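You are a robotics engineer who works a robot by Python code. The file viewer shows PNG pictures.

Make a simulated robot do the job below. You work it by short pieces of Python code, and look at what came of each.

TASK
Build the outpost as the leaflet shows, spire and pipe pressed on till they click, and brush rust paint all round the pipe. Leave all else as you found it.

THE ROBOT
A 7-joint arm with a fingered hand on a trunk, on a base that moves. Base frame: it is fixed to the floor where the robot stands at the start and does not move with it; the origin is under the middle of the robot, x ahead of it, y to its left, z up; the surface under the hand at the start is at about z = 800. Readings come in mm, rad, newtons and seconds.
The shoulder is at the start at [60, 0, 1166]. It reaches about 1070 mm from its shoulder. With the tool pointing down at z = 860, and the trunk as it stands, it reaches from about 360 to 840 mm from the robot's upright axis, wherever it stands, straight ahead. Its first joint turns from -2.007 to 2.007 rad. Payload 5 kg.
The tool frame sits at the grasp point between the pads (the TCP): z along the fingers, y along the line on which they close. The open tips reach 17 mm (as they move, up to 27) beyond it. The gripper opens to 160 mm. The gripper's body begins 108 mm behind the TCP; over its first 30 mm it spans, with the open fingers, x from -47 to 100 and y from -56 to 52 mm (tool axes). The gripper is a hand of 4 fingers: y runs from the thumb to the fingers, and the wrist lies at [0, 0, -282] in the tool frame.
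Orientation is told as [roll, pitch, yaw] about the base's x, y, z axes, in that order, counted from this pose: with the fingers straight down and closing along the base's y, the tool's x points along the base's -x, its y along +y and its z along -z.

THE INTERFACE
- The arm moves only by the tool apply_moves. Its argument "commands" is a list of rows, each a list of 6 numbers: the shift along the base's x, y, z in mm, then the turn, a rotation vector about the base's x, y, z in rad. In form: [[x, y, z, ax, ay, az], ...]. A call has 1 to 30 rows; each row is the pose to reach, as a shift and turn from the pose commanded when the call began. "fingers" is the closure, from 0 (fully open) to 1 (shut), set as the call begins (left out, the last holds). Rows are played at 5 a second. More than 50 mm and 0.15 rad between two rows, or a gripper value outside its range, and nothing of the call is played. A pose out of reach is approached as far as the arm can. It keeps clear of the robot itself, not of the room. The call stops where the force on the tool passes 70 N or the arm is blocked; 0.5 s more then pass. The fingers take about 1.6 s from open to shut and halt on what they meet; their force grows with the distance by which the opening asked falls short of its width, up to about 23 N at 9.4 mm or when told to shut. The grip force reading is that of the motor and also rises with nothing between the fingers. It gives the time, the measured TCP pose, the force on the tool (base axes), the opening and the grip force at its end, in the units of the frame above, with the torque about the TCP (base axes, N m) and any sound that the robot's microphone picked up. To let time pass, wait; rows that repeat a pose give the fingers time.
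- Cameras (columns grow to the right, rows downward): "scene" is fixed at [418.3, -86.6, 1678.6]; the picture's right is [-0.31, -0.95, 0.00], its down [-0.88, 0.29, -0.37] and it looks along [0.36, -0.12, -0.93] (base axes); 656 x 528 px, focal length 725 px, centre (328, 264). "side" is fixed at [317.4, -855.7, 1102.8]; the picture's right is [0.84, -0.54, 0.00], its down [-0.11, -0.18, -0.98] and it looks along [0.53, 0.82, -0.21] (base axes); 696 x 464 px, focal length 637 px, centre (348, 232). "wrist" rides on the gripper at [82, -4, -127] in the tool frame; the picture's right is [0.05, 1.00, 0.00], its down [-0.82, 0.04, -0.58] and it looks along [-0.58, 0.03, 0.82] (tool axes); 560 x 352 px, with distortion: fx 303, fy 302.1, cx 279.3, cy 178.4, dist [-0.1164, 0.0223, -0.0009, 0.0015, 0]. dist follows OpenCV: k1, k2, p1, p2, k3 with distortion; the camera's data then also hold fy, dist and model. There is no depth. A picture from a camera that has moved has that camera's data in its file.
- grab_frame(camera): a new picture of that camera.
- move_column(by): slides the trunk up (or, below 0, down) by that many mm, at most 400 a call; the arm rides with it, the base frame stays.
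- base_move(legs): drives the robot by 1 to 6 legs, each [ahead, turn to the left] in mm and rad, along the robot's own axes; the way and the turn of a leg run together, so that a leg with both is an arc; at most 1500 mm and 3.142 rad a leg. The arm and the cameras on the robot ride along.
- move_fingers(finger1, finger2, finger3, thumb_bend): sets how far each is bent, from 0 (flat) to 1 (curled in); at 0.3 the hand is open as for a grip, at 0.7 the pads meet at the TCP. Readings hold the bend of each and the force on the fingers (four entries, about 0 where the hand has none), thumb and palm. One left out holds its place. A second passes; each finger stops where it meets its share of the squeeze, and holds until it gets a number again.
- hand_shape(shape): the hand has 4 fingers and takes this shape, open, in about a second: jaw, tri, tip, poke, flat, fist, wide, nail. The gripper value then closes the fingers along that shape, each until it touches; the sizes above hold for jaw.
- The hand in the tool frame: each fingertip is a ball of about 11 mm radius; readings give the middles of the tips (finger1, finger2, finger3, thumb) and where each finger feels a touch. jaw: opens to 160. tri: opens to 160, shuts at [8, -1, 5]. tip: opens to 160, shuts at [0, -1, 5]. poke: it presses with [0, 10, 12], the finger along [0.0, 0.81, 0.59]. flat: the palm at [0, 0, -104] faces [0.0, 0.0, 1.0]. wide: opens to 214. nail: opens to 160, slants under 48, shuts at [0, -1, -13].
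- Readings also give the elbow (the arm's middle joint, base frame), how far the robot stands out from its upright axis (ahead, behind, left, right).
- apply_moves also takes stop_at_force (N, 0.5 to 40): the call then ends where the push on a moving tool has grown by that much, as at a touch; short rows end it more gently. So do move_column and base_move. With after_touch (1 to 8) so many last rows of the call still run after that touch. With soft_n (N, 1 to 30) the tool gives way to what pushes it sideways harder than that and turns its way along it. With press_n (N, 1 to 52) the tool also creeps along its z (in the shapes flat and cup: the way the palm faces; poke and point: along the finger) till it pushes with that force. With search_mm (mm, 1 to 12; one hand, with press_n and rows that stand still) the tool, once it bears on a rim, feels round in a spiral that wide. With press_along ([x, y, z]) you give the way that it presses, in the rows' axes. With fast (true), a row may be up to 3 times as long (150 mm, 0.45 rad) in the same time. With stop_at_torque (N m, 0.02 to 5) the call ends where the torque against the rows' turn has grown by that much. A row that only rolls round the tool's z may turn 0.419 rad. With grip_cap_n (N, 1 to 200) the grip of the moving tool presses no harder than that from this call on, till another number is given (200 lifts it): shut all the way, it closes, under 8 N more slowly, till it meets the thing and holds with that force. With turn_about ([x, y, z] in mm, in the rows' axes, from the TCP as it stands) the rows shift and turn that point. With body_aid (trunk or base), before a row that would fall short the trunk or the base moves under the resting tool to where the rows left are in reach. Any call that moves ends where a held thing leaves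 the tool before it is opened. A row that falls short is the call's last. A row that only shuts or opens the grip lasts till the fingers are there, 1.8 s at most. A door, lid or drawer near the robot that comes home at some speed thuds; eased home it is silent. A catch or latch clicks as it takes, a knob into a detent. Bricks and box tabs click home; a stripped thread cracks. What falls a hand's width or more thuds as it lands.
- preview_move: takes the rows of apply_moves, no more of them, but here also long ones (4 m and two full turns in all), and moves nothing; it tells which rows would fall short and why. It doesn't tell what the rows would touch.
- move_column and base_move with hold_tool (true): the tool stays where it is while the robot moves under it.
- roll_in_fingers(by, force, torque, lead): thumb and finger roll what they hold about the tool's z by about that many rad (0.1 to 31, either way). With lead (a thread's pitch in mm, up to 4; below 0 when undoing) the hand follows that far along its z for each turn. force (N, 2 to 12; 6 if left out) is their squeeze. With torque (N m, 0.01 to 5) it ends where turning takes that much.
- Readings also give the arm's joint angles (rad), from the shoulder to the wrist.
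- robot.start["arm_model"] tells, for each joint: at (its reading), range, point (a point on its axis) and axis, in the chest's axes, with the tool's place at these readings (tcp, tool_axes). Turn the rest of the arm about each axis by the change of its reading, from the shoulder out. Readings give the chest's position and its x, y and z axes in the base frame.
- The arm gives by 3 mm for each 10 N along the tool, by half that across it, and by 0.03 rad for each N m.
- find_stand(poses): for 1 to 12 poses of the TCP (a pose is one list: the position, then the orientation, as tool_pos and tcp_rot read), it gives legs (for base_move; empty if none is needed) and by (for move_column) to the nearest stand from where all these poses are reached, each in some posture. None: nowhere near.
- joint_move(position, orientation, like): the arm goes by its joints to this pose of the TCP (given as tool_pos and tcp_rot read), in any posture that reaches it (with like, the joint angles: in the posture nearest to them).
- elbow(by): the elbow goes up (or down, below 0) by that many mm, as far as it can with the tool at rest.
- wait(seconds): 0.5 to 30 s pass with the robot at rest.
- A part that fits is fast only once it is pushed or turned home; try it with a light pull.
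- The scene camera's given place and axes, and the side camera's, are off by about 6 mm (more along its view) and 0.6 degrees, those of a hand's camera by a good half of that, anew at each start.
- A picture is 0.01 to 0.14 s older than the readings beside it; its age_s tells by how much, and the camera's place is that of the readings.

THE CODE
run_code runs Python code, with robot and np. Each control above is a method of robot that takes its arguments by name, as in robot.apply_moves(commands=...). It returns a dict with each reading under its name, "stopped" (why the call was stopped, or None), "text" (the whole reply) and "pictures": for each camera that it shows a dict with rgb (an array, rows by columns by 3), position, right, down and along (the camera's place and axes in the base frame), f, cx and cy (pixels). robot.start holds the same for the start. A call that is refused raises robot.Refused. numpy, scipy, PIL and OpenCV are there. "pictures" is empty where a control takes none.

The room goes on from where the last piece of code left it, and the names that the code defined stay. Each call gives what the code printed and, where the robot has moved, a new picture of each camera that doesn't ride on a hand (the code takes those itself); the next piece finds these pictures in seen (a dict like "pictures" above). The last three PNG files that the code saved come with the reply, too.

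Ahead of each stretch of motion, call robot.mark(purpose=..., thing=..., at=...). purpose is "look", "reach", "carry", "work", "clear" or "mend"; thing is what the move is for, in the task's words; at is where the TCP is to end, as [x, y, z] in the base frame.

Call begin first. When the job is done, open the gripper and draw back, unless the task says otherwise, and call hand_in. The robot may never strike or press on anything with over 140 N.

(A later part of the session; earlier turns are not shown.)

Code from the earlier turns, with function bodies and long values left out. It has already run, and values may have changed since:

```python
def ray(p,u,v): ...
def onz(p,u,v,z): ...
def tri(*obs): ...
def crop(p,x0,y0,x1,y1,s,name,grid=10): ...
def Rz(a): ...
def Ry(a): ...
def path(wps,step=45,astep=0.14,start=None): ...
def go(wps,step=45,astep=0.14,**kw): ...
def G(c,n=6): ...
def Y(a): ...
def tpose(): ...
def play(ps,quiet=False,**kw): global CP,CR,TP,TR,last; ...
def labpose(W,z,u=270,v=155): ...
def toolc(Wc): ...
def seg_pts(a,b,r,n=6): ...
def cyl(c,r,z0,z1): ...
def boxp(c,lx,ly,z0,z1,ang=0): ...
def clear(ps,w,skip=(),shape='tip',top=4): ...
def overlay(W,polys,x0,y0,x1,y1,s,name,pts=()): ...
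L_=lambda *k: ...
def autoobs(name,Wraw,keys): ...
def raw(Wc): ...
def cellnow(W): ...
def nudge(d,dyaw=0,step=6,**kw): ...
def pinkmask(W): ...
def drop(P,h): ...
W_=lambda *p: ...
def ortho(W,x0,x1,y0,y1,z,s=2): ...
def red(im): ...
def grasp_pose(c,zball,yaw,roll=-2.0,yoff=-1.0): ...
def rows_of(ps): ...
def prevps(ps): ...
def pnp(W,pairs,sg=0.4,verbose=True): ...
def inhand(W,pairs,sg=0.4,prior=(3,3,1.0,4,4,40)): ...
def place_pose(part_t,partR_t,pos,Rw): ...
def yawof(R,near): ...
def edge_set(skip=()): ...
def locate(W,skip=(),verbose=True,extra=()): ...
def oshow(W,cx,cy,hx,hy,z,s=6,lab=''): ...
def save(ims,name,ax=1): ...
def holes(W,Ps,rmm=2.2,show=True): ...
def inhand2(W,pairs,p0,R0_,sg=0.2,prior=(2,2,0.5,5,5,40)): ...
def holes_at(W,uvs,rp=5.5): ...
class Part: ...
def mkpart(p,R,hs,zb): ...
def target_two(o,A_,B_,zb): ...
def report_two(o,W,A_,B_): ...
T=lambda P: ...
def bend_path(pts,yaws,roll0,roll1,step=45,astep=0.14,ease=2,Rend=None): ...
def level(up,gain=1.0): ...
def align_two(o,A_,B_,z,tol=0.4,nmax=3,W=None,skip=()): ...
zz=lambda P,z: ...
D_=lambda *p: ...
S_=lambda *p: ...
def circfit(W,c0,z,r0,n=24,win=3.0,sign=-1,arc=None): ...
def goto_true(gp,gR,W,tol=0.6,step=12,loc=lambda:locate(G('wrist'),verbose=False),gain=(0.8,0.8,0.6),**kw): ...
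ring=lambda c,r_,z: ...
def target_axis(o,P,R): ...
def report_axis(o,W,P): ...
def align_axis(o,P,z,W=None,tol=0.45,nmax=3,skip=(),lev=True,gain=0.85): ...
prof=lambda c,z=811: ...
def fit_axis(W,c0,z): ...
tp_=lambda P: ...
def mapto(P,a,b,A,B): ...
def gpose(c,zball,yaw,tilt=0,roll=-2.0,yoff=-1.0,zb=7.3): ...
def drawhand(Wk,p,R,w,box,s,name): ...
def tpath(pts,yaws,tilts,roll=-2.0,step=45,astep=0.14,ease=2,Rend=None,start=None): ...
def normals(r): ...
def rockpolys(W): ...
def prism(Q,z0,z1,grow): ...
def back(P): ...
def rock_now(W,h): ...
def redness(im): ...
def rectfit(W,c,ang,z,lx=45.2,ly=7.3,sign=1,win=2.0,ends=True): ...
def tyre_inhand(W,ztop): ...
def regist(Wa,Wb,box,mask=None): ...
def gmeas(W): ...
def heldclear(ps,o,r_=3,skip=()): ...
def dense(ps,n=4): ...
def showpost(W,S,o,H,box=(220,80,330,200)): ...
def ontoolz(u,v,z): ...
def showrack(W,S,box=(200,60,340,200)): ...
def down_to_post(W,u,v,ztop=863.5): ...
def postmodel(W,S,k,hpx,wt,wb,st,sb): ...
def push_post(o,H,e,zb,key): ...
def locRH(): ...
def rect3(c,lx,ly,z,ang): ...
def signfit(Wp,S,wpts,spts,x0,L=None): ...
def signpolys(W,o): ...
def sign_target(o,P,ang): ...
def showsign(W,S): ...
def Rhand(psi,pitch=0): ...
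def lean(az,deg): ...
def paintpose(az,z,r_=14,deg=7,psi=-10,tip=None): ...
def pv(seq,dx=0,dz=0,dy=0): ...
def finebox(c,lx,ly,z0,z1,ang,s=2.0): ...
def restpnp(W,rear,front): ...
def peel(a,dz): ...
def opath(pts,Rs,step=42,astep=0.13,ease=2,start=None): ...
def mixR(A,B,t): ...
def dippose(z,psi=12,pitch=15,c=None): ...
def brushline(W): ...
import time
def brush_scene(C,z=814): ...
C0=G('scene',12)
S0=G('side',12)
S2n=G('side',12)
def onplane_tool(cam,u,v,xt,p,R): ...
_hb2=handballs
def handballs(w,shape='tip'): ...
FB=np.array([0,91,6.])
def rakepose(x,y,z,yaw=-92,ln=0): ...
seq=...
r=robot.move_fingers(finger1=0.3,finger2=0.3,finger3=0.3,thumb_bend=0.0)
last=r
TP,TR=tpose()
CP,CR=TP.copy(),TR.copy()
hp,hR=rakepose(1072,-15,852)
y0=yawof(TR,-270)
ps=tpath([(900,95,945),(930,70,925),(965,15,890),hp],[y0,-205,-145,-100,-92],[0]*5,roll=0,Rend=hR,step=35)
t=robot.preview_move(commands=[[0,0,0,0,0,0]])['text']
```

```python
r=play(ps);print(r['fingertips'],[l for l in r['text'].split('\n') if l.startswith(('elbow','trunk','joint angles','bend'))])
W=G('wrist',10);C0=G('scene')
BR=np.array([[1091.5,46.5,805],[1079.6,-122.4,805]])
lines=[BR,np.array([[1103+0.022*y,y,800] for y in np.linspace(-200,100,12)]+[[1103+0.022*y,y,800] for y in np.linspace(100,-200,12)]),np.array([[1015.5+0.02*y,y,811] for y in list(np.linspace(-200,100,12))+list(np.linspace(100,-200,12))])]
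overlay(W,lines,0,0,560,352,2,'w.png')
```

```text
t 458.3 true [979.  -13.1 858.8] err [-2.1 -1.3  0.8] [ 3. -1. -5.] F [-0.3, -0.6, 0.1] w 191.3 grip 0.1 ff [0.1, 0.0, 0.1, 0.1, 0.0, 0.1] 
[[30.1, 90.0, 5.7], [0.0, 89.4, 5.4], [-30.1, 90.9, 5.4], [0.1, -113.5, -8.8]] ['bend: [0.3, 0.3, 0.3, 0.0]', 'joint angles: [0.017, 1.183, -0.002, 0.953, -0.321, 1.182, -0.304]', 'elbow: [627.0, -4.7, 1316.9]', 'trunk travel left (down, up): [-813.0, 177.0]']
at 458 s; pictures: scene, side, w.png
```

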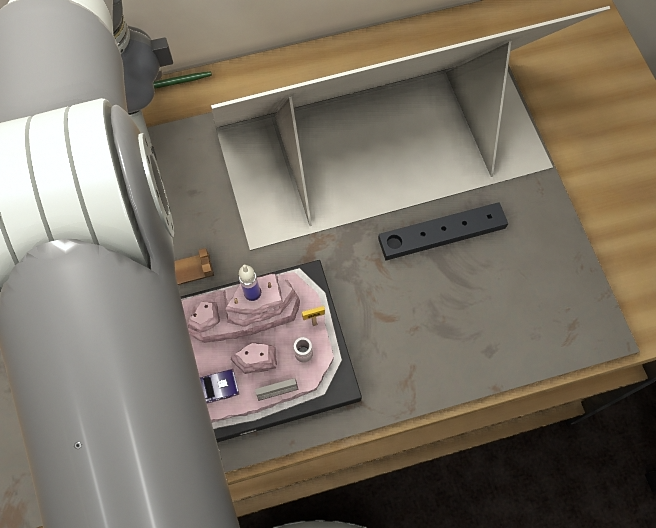

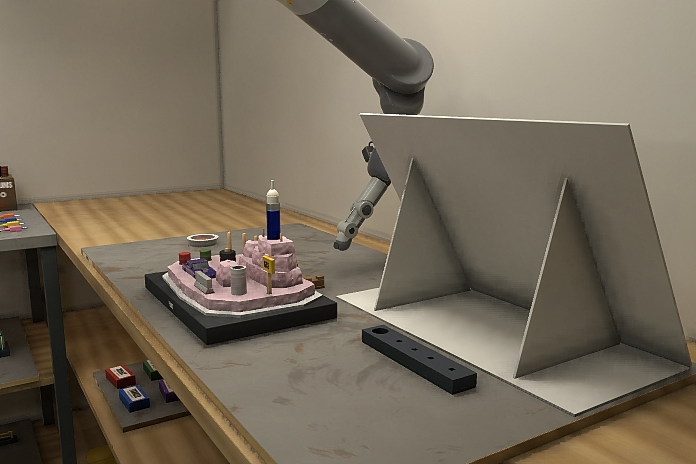

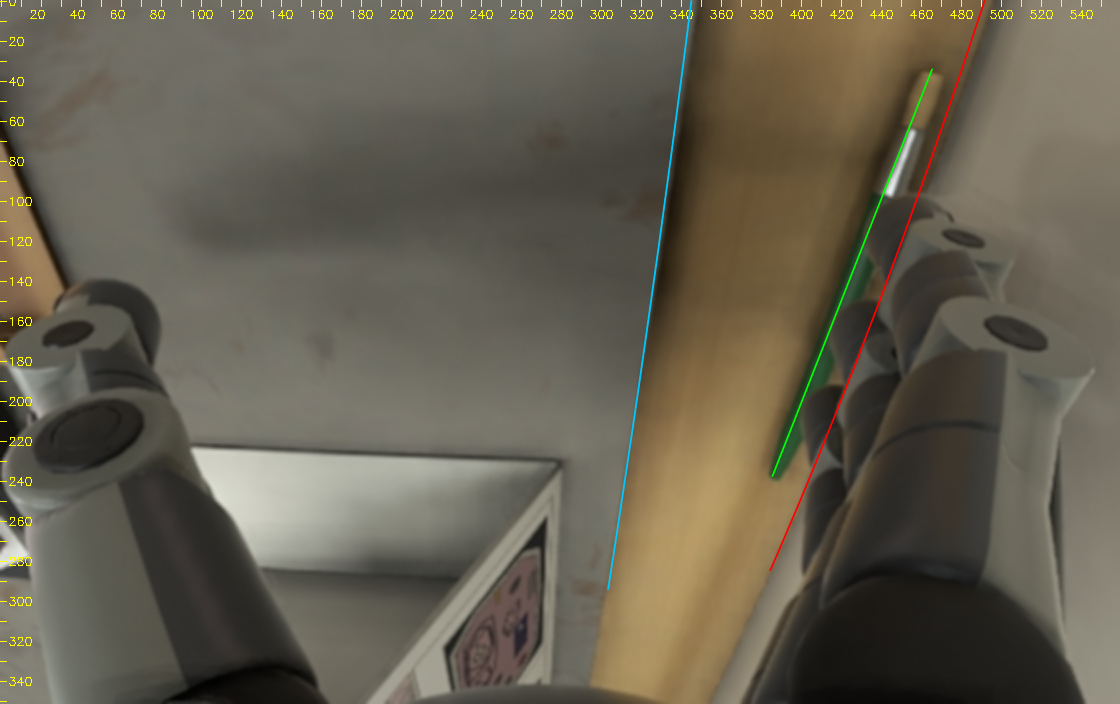

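```python
Wh=W
a=crop(W,420,20,510,120,8,'a.png');b=crop(W,360,190,430,300,7,'b.png');c_=crop(W,250,200,330,300,8,'c.png')
Cb=seen['scene'];crop(C0,140,55,230,110,12,'d.png');save([a,b],'a.png')
```

```text
at 458 s; pictures: c.png, d.png, a.png
```

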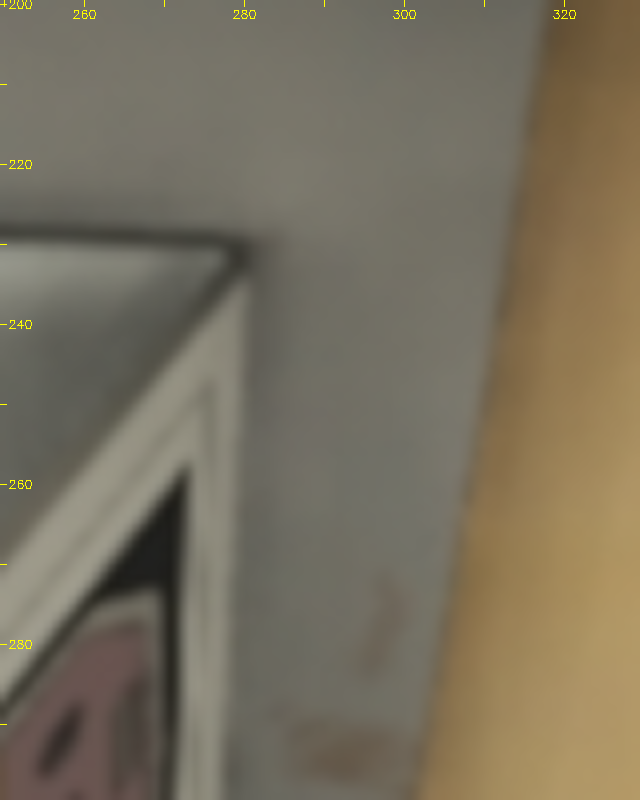

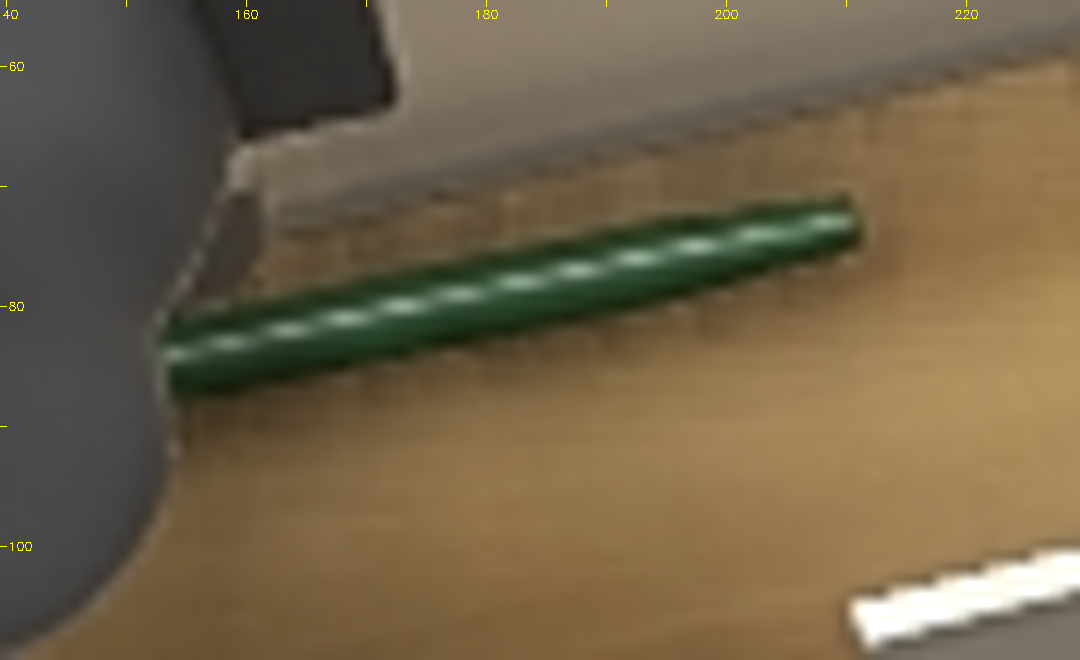

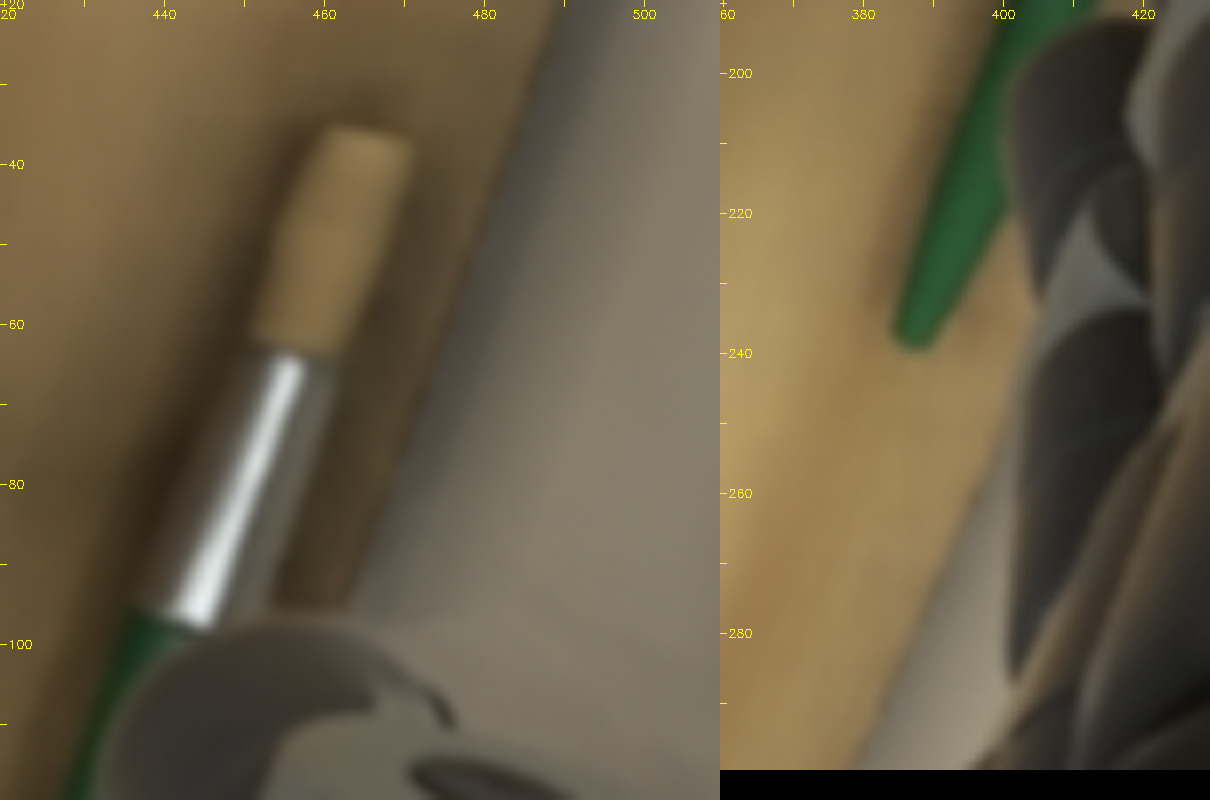

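```python
print('tail',tri((W,387.6,237.6),(C0,210.8,73.0)),'tip',tri((W,465.2,37.3),(C0,93.3,96.5)),'ferrule/handle',tri((W,444.5,96.5),(C0,120,91.3)))
for z in (805.3,):
    print('brush',[onz(W,*uv,z).round(1) for uv in [(465.2,37.3),(456,62.5),(444.5,96.5),(387.6,237.6)]])
print('wall',[onz(W,*uv,800).round(1) for uv in [(489,21),(478.5,50),(464,93),(399,255),(380,298)]])
print('edge',[onz(W,*uv,811).round(1) for uv in [(345.5,5),(333,95),(317.8,202),(301.5,298)]])
print('stand',onz(W,281,229,811),onz(W,100,221.5,811),onz(W,277,298,811))
ft=np.array(last['fingertips']);print(TP+ft@TR.T)
```

```text
tail (array([1080.9, -122.3,  804.7]), array([0.8, 0.8])) tip (array([1089.3,   45.3,  808.5]), array([0.6, 0.6])) ferrule/handle (array([1089. ,    8.1,  805.6]), array([0.8, 0.8]))
brush [array([1091.9,   44.6,  805.3]), array([1090.8,   29.6,  805.3]), array([1090.1,    7.6,  805.3]), array([1081.5, -122.3,  805.3])]
wall [array([1107. ,   54.1,  800. ]), array([1106.3,   37. ,  800. ]), array([1106.2,    8.9,  800. ]), array([1101.6, -152.2,  800. ]), array([1099.8, -225.5,  800. ])]
edge [array([1017.3,   57.9,  811. ]), array([1016. ,    7.7,  811. ]), array([1014.4,  -77.2,  811. ]), array([1010.1, -207.2,  811. ])]
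stand [ 986.8 -106.7  811. ] [ 833.2 -103.4  811. ] [ 984.8 -207.6  811. ]
[[1070.1   13.4  853.2]
 [1068.3  -16.7  853.4]
 [1068.6  -46.8  853.3]
 [ 865.6   -8.5  867.5]]
at 458 s; pictures: none, as the robot has not moved
```

```python
def balls(r=None):
    r=last if r is None else r;return TP+np.array(r['fingertips'])@TR.T
B=balls();r=go([(CP+np.array([1091.0,-17,828])-B[1],CR)],step=12);print(balls())
W=G('wrist',8);overlay(W,lines,300,0,560,300,3,'w.png')
```

```text
t 459.4 true [999.9 -12.7 832.2] err [-3.8 -0.6 -0.4] [ 1.  1. -1.] F [-9.1, -1.1, 2.5] w 187.7 grip 4.6 ff [3.6, 2.7, 2.4, 0.0, 0.0, 0.0] 
   >> touch: [[29.8, 97.3, 8.0], [0.2, 97.6, 8.3], [-29.6, 97.6, 7.9], -]
[[1087.9   14.1  824.2]
 [1087.5  -15.9  824.8]
 [1086.7  -45.6  823.7]
 [ 886.5   -8.6  841.2]]
at 459 s; pictures: scene, side, w.png
```

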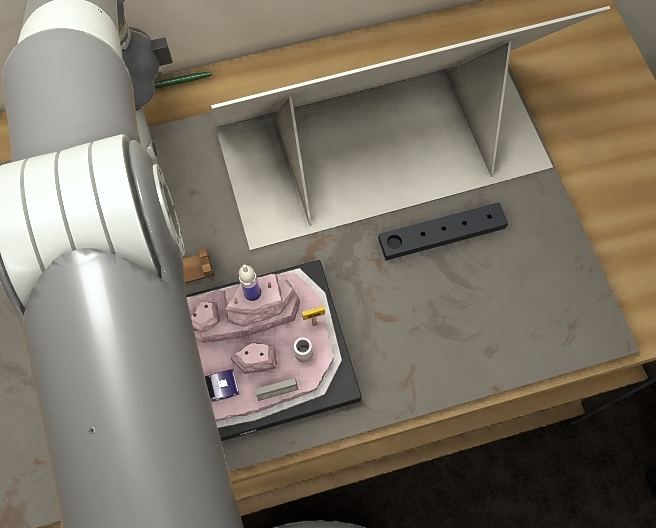

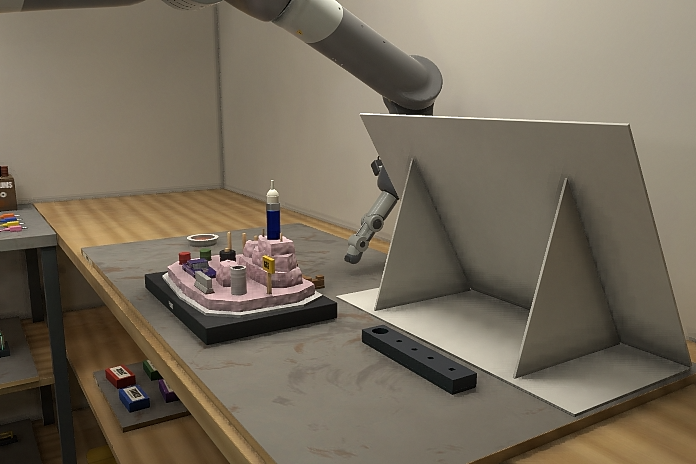

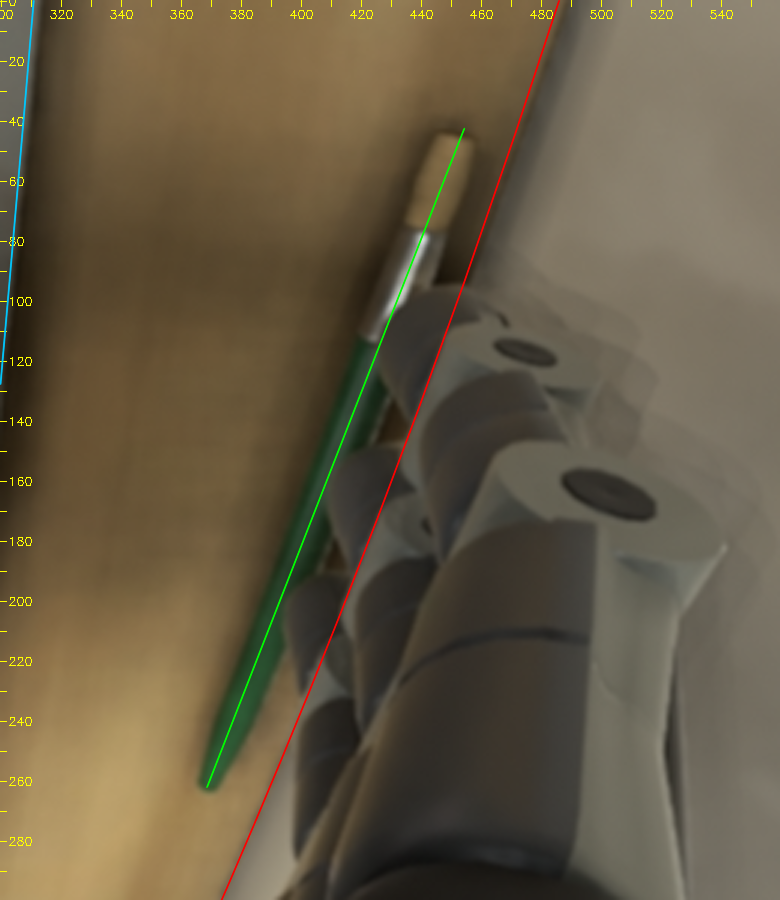

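```python
r=nudge([-5.0,0,0.5]);print(balls())
z0=TP[2]
r=go([(CP+[0,0,-9],CR)],step=1.2,stop_at_force=2.5);print(balls());normals(r)
W=G('wrist',8);overlay(W,lines,300,0,560,300,3,'w.png')
```

```text
t 460.2 true [996.6 -10.8 832.8] err [-2.2  1.3 -0.3] [2. 4. 1.] F [0.5, 0.3, 0.1] w 188.8 grip 0.0 ff [0.1, 0.0, 0.1, 0.0, 0.1, 0.0] 
[[1085.2   16.1  825.2]
 [1085.5  -13.4  825.2]
 [1084.   -43.4  825.7]
 [ 883.2   -6.9  842. ]]
t 462.5 true [996.3 -11.4 825.2] err [-2.5  0.7  0. ] [ 3. -1.  1.] F [-3.9, 0.7, 1.1] w 191.4 grip 3.3 ff [2.5, 1.9, 1.3, 0.0, 0.0, 0.0] STOP stopped in row 8: the force on the tool changed by as much as was aske
   >> touch: [[29.6, 100.3, 7.1], [-1.6, 97.6, 8.8], [-30.5, 97.4, 9.7], -]
[[1088.2   15.7  819.3]
 [1087.3  -15.1  818.9]
 [1086.3  -44.5  819.6]
 [ 882.8   -7.5  833.9]]
n [ 1.  -0.1 -0.1] len 9.4 az -5 el -7
n [ 0.9 -0.2 -0.4] len 7.0 az -10 el -21
n [ 0.8 -0.1 -0.5] len 7.5 az -5 el -33
at 463 s; pictures: scene, side, w.png
```

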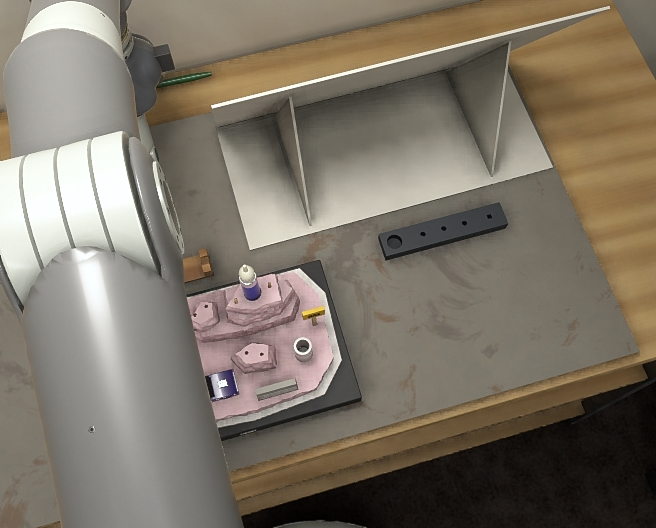

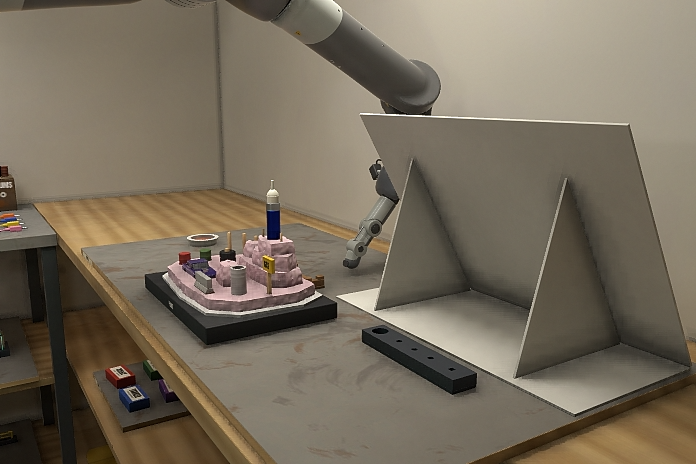

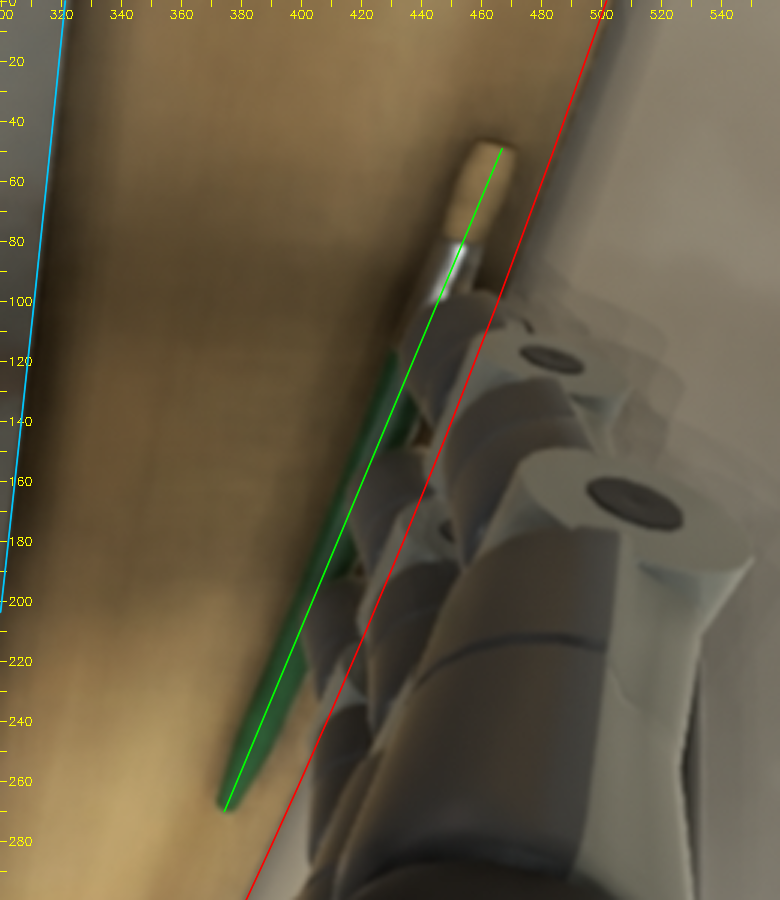

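```python
p0=CP.copy()
r=play([(p0+[dx,0,dz],CR) for dx,dz in [(-3,-1.3),(-7,-1.9),(-11,-2.4),(-15,-3.0),(-19,-1.5),(-23,3),(-25,8)]]);print(balls())
for i in range(3):
    print(brush_scene(G('scene',2),805));time.sleep(0.7)
W=G('wrist',8);overlay(W,lines,260,0,560,300,3,'w.png')
```

```text
t 463.7 true [993.2 -12.7 824.6] err [-0.2 -0.6  1. ] [  1. -12.   3.] F [0.0, 0.4, 0.7] w 191.6 grip 0.6 ff [0.1, 0.8, 0.0, 0.0, 0.0, 0.0] STOP stopped in row 4: the held thing left the tool; the commanded pose is 
   >> touch: [-, [-0.2, 91.6, 17.1], -, -]
[[1085.2   14.5  819.7]
 [1084.3  -16.3  819.4]
 [1083.7  -45.8  820.8]
 [ 879.7   -8.9  832.1]]
(array([1082.1,  -50.6]), array([1077.9, -120.6]), 86.6)
(array([1082.1,  -50.6]), array([1077.9, -120.6]), 86.6)
(array([1082.1,  -50.6]), array([1078. , -120.2]), 86.6)
at 464 s; pictures: scene, side, w.png
```

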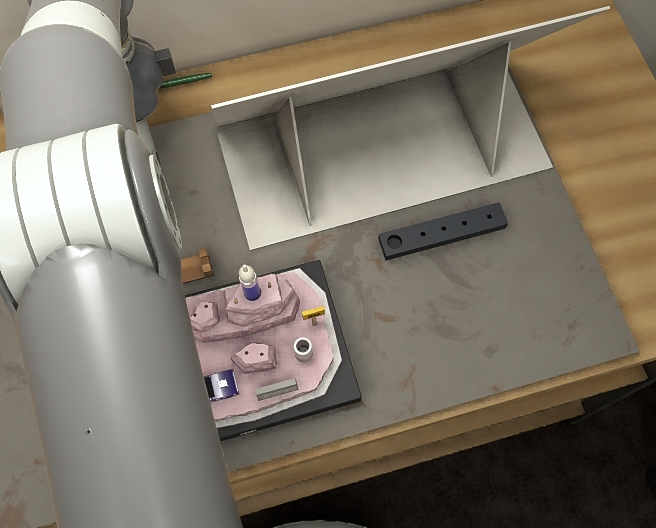

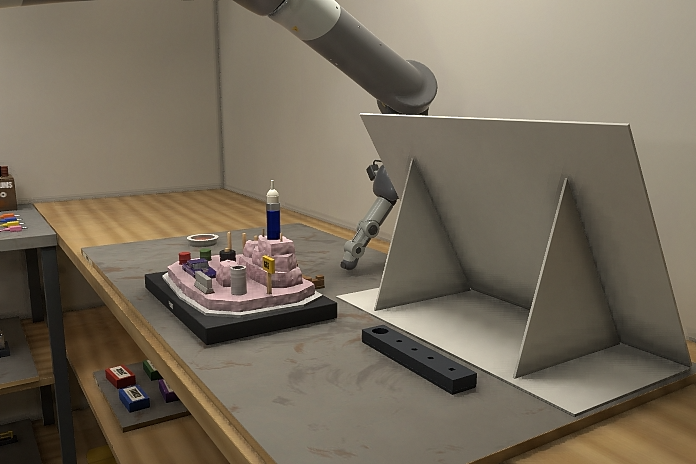

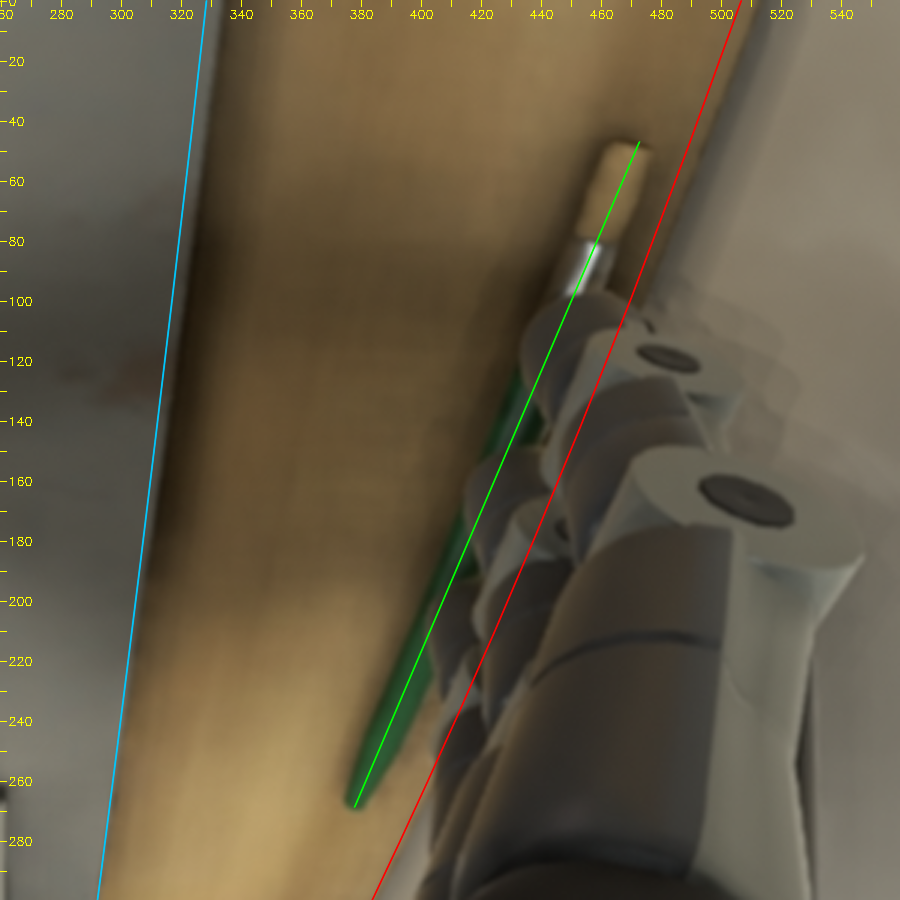

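```python
CP,CR=TP.copy(),TR.copy();p0=CP.copy()
r=play([(p0+[dx,0,dz],CR) for dx,dz in [(0.3,-1.8),(-0.5,-3.2),(-4.5,-3.6),(-9,-4.1),(-14,-4.6),(-19,-2),(-23,4),(-24,9)]]);print(balls())
if r['stopped']: CP,CR=TP.copy(),TR.copy()
for i in range(3):
    print(brush_scene(G('scene',2),805));time.sleep(0.7)
W=G('wrist',8);overlay(W,lines,260,0,560,300,3,'w.png')
```

```text
t 465.8 true [968.7 -10.8 834.6] err [-0.5  1.8  1. ] [-1.  4.  1.] F [-0.4, -0.7, -0.1] w 191.7 grip 0.1 ff [0.0, 0.1, 0.0, 0.0, 0.0, 0.0] 
[[1060.7   16.5  829.3]
 [1059.8  -14.3  829. ]
 [1059.3  -43.5  829.1]
 [ 855.2   -7.2  842.6]]
(array([1076.4,  -56.9]), array([1074.3, -120.7]), 88.1)
(array([1076.3,  -56.9]), array([1074.3, -120.7]), 88.2)
(array([1076.2,  -58.3]), array([1074.3, -120.7]), 88.3)
at 466 s; pictures: scene, side, w.png
```

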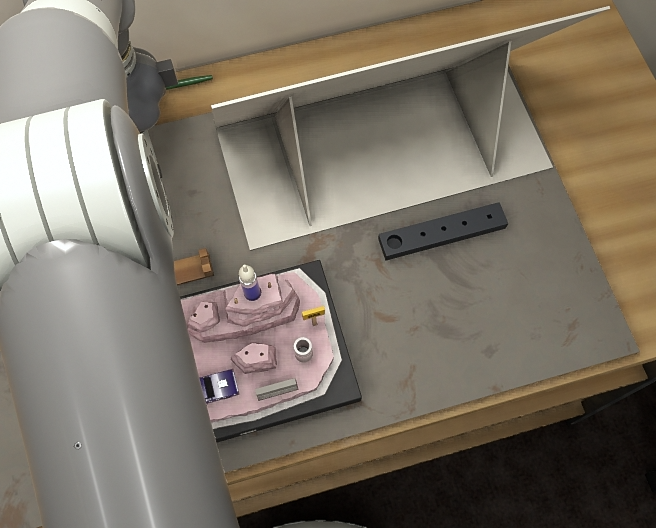

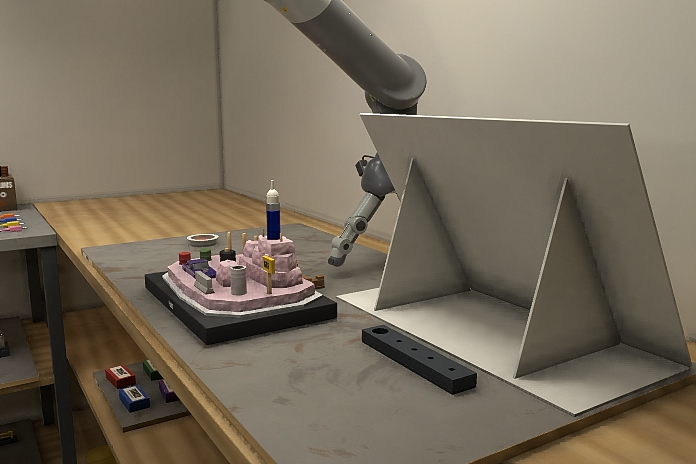

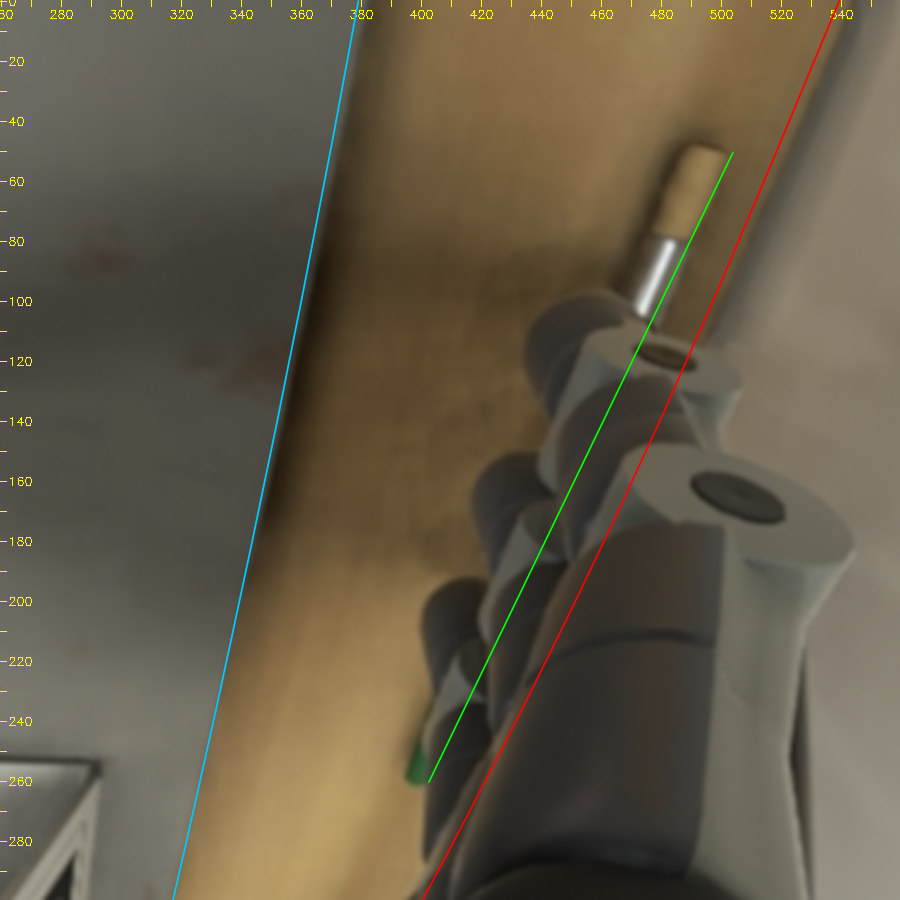

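```python
print([onz(W,*uv,805).round(1) for uv in [(495.5,49),(483.5,78.5),(398,259)]])
def stroke(xb,zb,seq,y=-15):
    B=balls();p0=CP+np.array([xb,y,zb])-B[1]
    ps=path([(p0+[-6,0,11],CR),(p0+[0,0,6],CR)],step=10)+[(p0+[dx,0,dz],CR) for dx,dz in seq]
    r=play(ps);print(balls());return r
r=stroke(1085.0,819.5,[(0,1.5),(0,-1.5),(-0.5,-2.8),(-4.5,-2.6),(-9,-2.6),(-13.5,-3.0),(-18,-3.6),(-22,-1),(-25,4),(-26,9)])
if r['stopped']: CP,CR=TP.copy(),TR.copy()
print(brush_scene(G('scene',2),805))
W=G('wrist',8);overlay(W,lines,260,0,560,300,3,'w.png')
```

```text
[array([1086.5,   46.7,  805. ]), array([1085.8,   30.5,  805. ]), array([1075.5, -121. ,  805. ])]
t 468.7 true [968.1 -12.4 832.7] err [-0.3  0.9 -0.5] [1. 5. 3.] F [-0.1, 0.3, -0.4] w 190.6 grip 0.0 ff [0.1, 0.0, 0.0, 0.1, 0.1, 0.1] 
[[1059.1   15.   826.4]
 [1057.6  -15.5  827.3]
 [1057.2  -45.2  826.9]
 [ 854.5   -9.   840.7]]
(array([1071.1,  -58.5]), array([1068.6, -120.8]), 87.8)
at 469 s; pictures: scene, side, w.png
```

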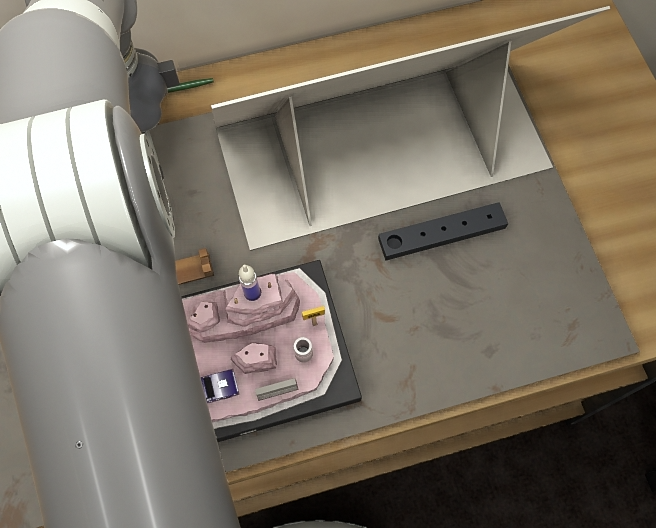

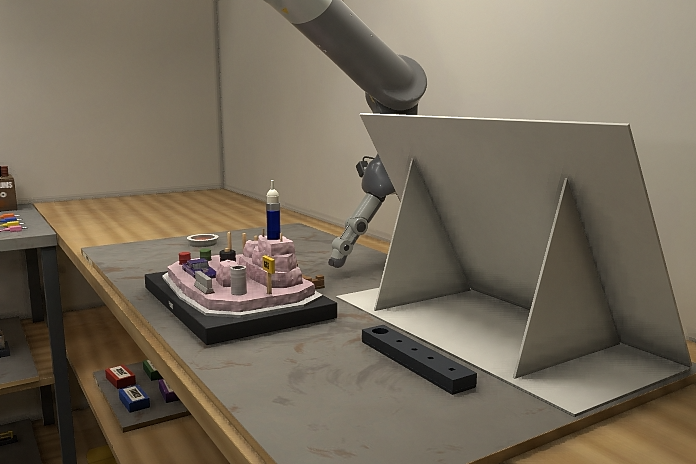

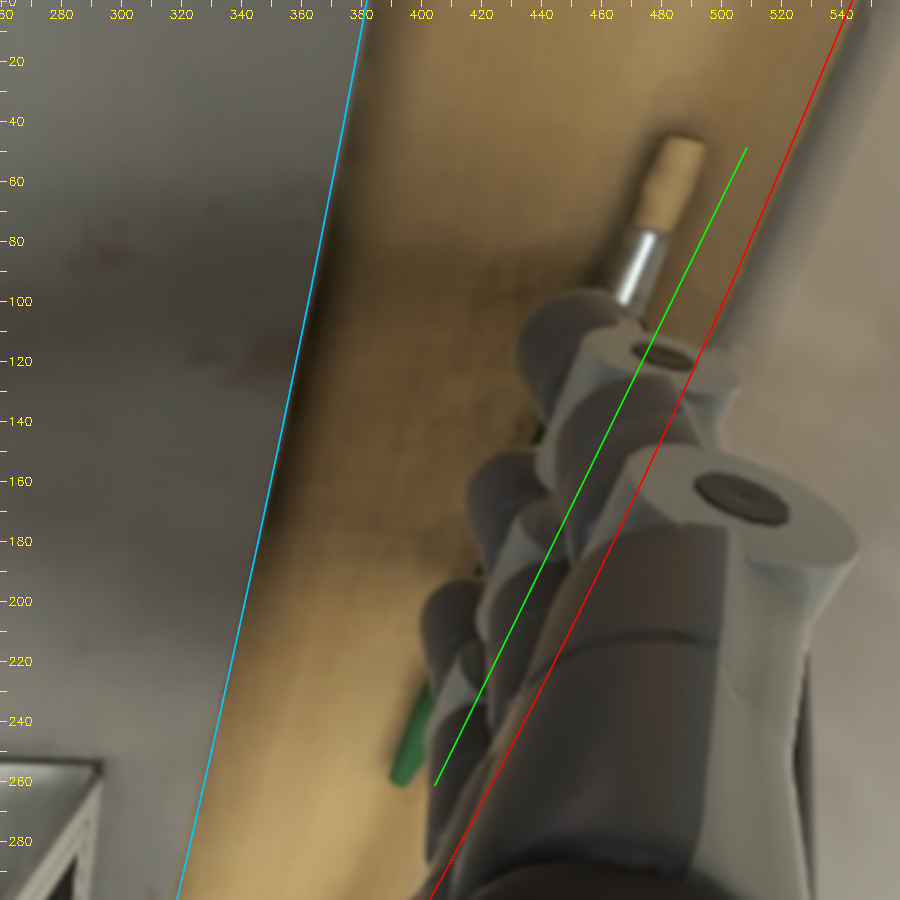

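```python
print([onz(W,*uv,805).round(1) for uv in [(488.5,46.5),(477,76.5),(392.8,259.5)]])
r=stroke(1085.0,816.5,[(0,3),(0,0),(-1,-1.8),(-5.5,-0.8),(-10.5,0.4),(-15.5,1.2),(-20,2.2),(-23,7),(-20,12),(-10,13),(-2,12)])
if r['stopped']: CP,CR=TP.copy(),TR.copy()
print(brush_scene(G('scene',2),805))
W=G('wrist',8);overlay(W,lines,260,0,560,300,3,'w.png')
```

```text
[array([1079.8,   46.5,  805. ]), array([1079.3,   30.5,  805. ]), array([1069.1, -120. ,  805. ])]
t 472.4 true [993.4 -11.3 835.7] err [-0.4  1.6  1.4] [0. 7. 1.] F [-0.4, 0.4, 0.5] w 191.2 grip 0.1 ff [0.0, 0.0, 0.0, 0.0, 0.0, 0.1] 
[[1086.2   15.9  829.6]
 [1082.9  -14.5  830.1]
 [1083.4  -44.   830.1]
 [ 879.9   -7.6  844. ]]
(array([1063.9,  -39.4]), array([1058.5, -120. ]), 86.2)
at 472 s; pictures: scene, side, w.png
```

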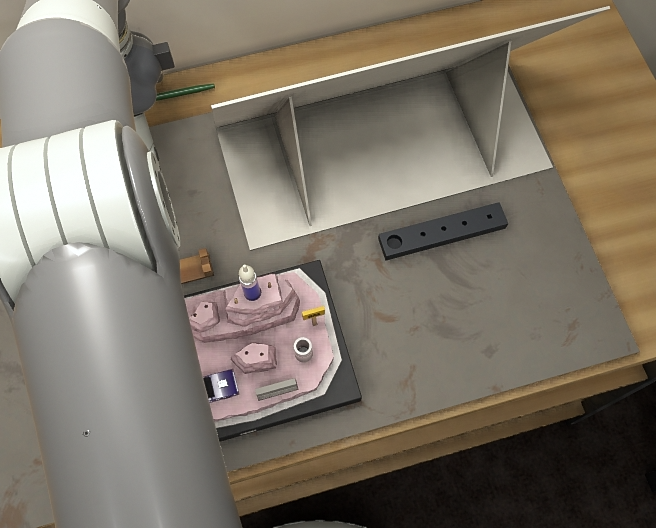

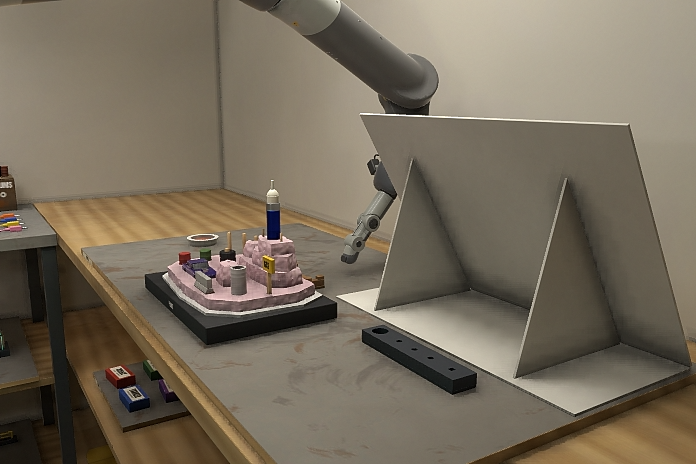

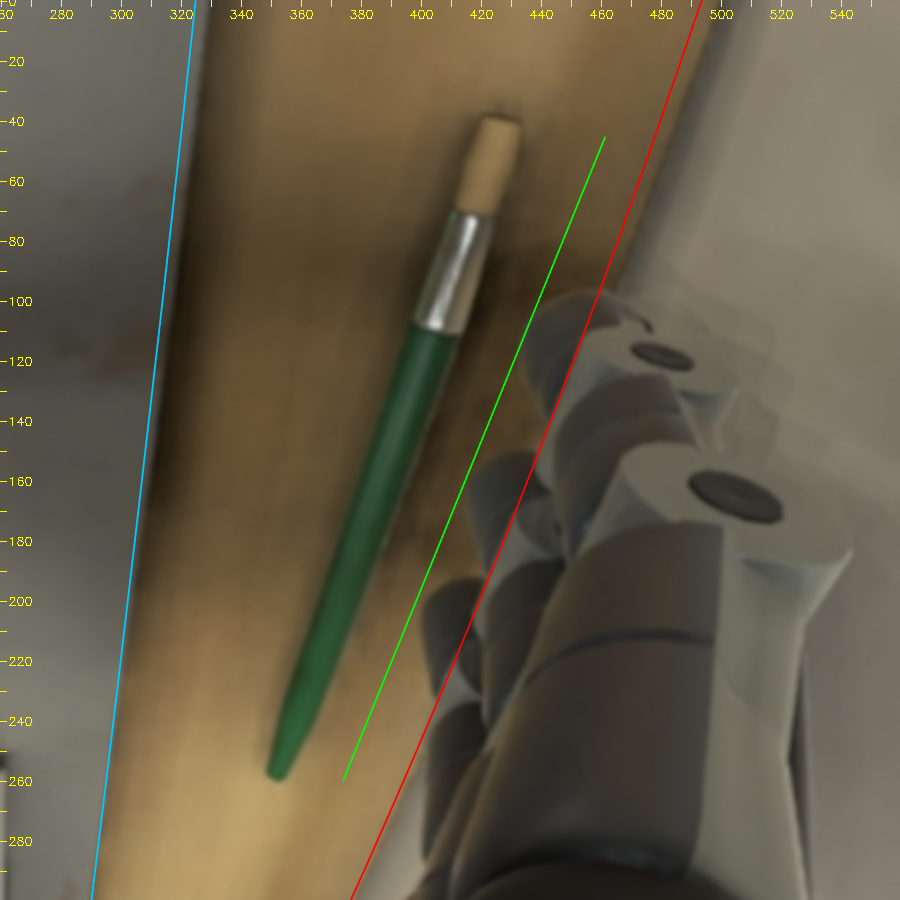

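```python
def aboutball(dpos,dlean=0,dyaw=0,base=None):
    p,R=(CP,CR) if base is None else base;fb=np.array(last['fingertips'][1]);D=Ry(dlean)@Rz(dyaw);c=p+R@fb
    return c+np.array(dpos,float)-D@R@fb,D@R
B=balls();print(B)
r=go([aboutball([-1,-1,815-B[1][2]],1.5,0.5)],step=8,quiet=True)
r=go([(CP+[0,0,-8],CR)],step=1.2,stop_at_force=2.5);print(balls());normals(r)
ZT=balls()[1][2]
```

```text
[[1086.2   15.9  829.6]
 [1082.9  -14.5  830.1]
 [1083.4  -44.   830.1]
 [ 879.9   -7.6  844. ]]
t 474.9 true [991.5 -13.4 818.6] err [-1.5  1.3  0. ] [ 0. -4. -3.] F [1.0, 0.2, 1.1] w 192.4 grip 0.6 ff [0.1, 0.4, 0.4, 0.1, 0.0, 0.0] STOP stopped in row 6: the force on the tool changed by as much as was aske
   >> touch: [-, [-1.3, 91.9, 16.7], [-30.2, 89.7, 16.4], -]
[[1083.9   14.5  811.2]
 [1082.8  -16.1  812. ]
 [1080.5  -46.5  810.8]
 [ 878.1  -10.4  828.6]]
n [ 0.  -0.1 -1. ] len 11.2 az -70 el -85
n [-0.   0.1 -1. ] len 9.7 az 115 el -86
at 475 s; pictures: scene, side
```

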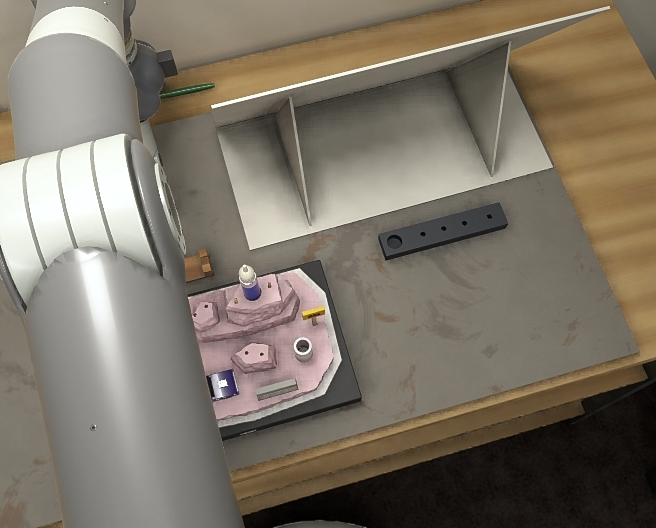

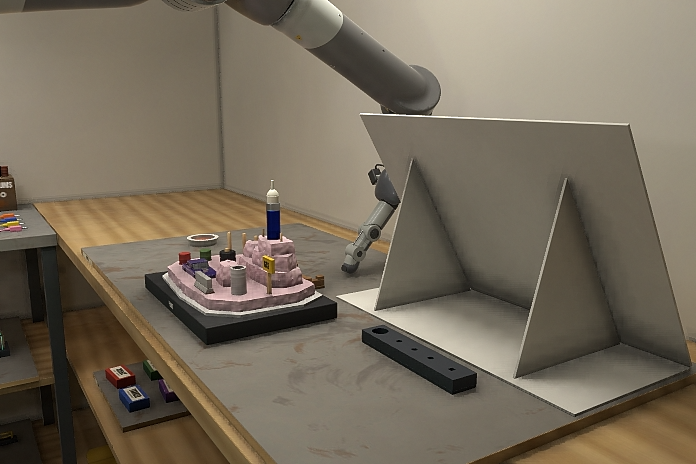

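```python
p0=CP.copy()
r=go([(p0+[-4,0,0.5],CR),(p0+[-53,0,0.4],CR)],step=4,stop_at_force=4);print(balls());normals(r)
W=G('wrist',8);overlay(W,lines,300,0,560,300,3,'w.png')
```

```text
t 476.4 true [981.6 -13.4 818.9] err [ 0.   1.2 -0.1] [ 3.  3. -3.] F [-0.4, 0.7, 0.2] w 191.4 grip 0.5 ff [0.2, 0.0, 0.2, 0.0, 0.0, 0.0] STOP stopped in row 6: the held thing left the tool; the commanded pose is 
[[1073.2   13.8  811.3]
 [1073.3  -15.7  811.2]
 [1070.7  -45.3  811.2]
 [ 868.3  -10.4  829.8]]
at 477 s; pictures: scene, side, w.png
```

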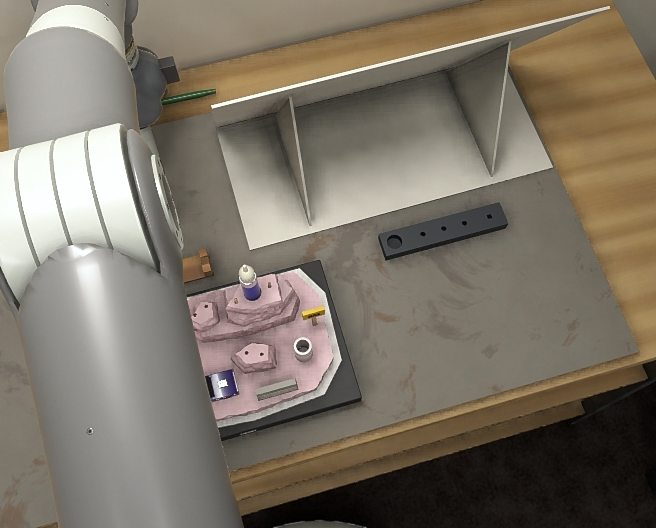

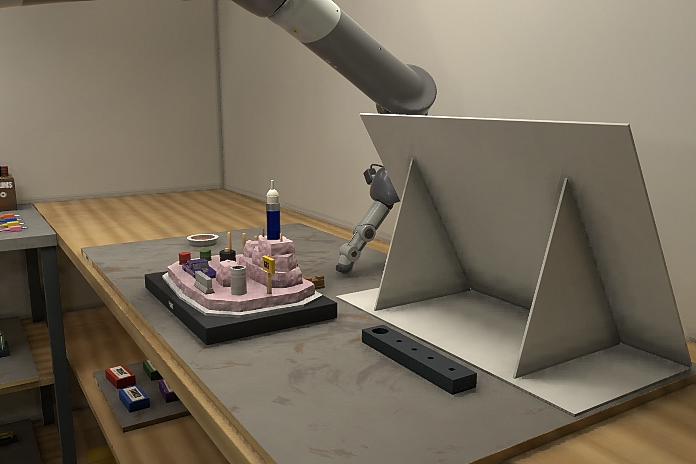

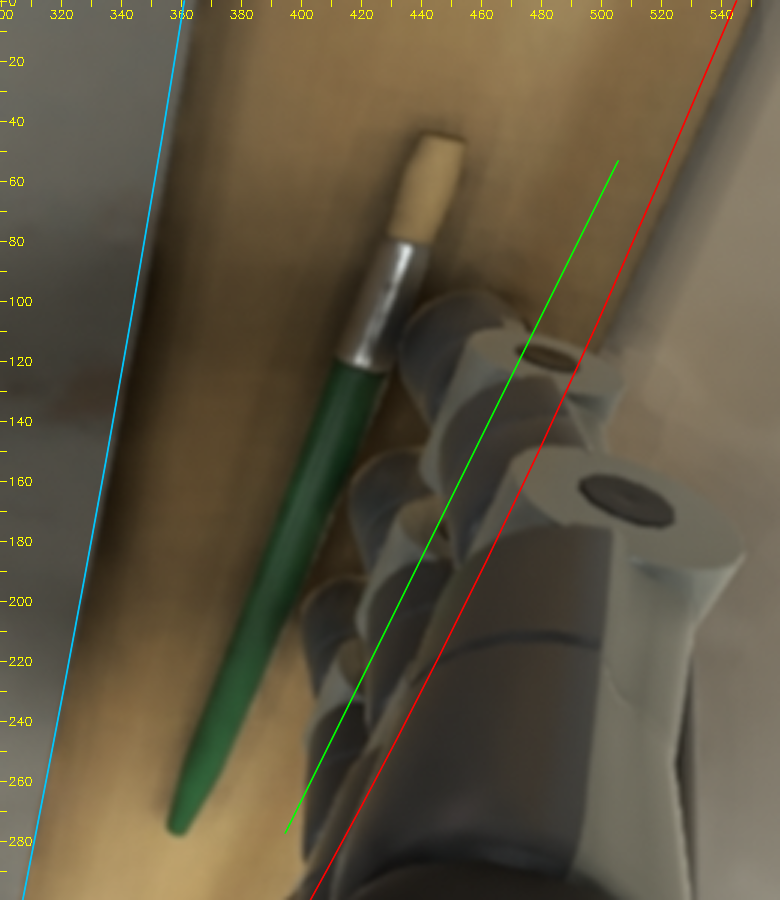

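```python
CP,CR=TP.copy(),TR.copy();p0=CP.copy()
r=go([(p0+[-4,0,0.6],CR),(p0+[-44,0,0.6],CR)],step=4,stop_at_force=4);print(balls());normals(r)
W=G('wrist',8);overlay(W,lines,300,0,560,300,3,'w.png')
```

```text
t 479.9 true [943.9 -13.4 819.9] err [0.  0.  0.3] [ -1. -13.   2.] F [5.7, -0.7, 1.3] w 189.6 grip 3.3 ff [2.1, 1.5, 1.9, 0.0, 0.1, 0.0] STOP stopped in row 12: the force on the tool changed by as much as was ask
   >> touch: [[30.0, 81.3, 11.7], [0.2, 80.4, 12.2], [-29.9, 80.9, 12.2], -]
[[1033.3   14.3  812.4]
 [1032.2  -15.8  812.4]
 [1032.   -45.7  811.4]
 [ 830.5  -10.6  829.2]]
n [-0.8  0.  -0.5] len 8.7 az 178 el -32
n [-0.8  0.1 -0.5] len 9.5 az 175 el -33
n [-0.9  0.  -0.5] len 9.1 az 177 el -28
at 480 s; pictures: scene, side, w.png
```

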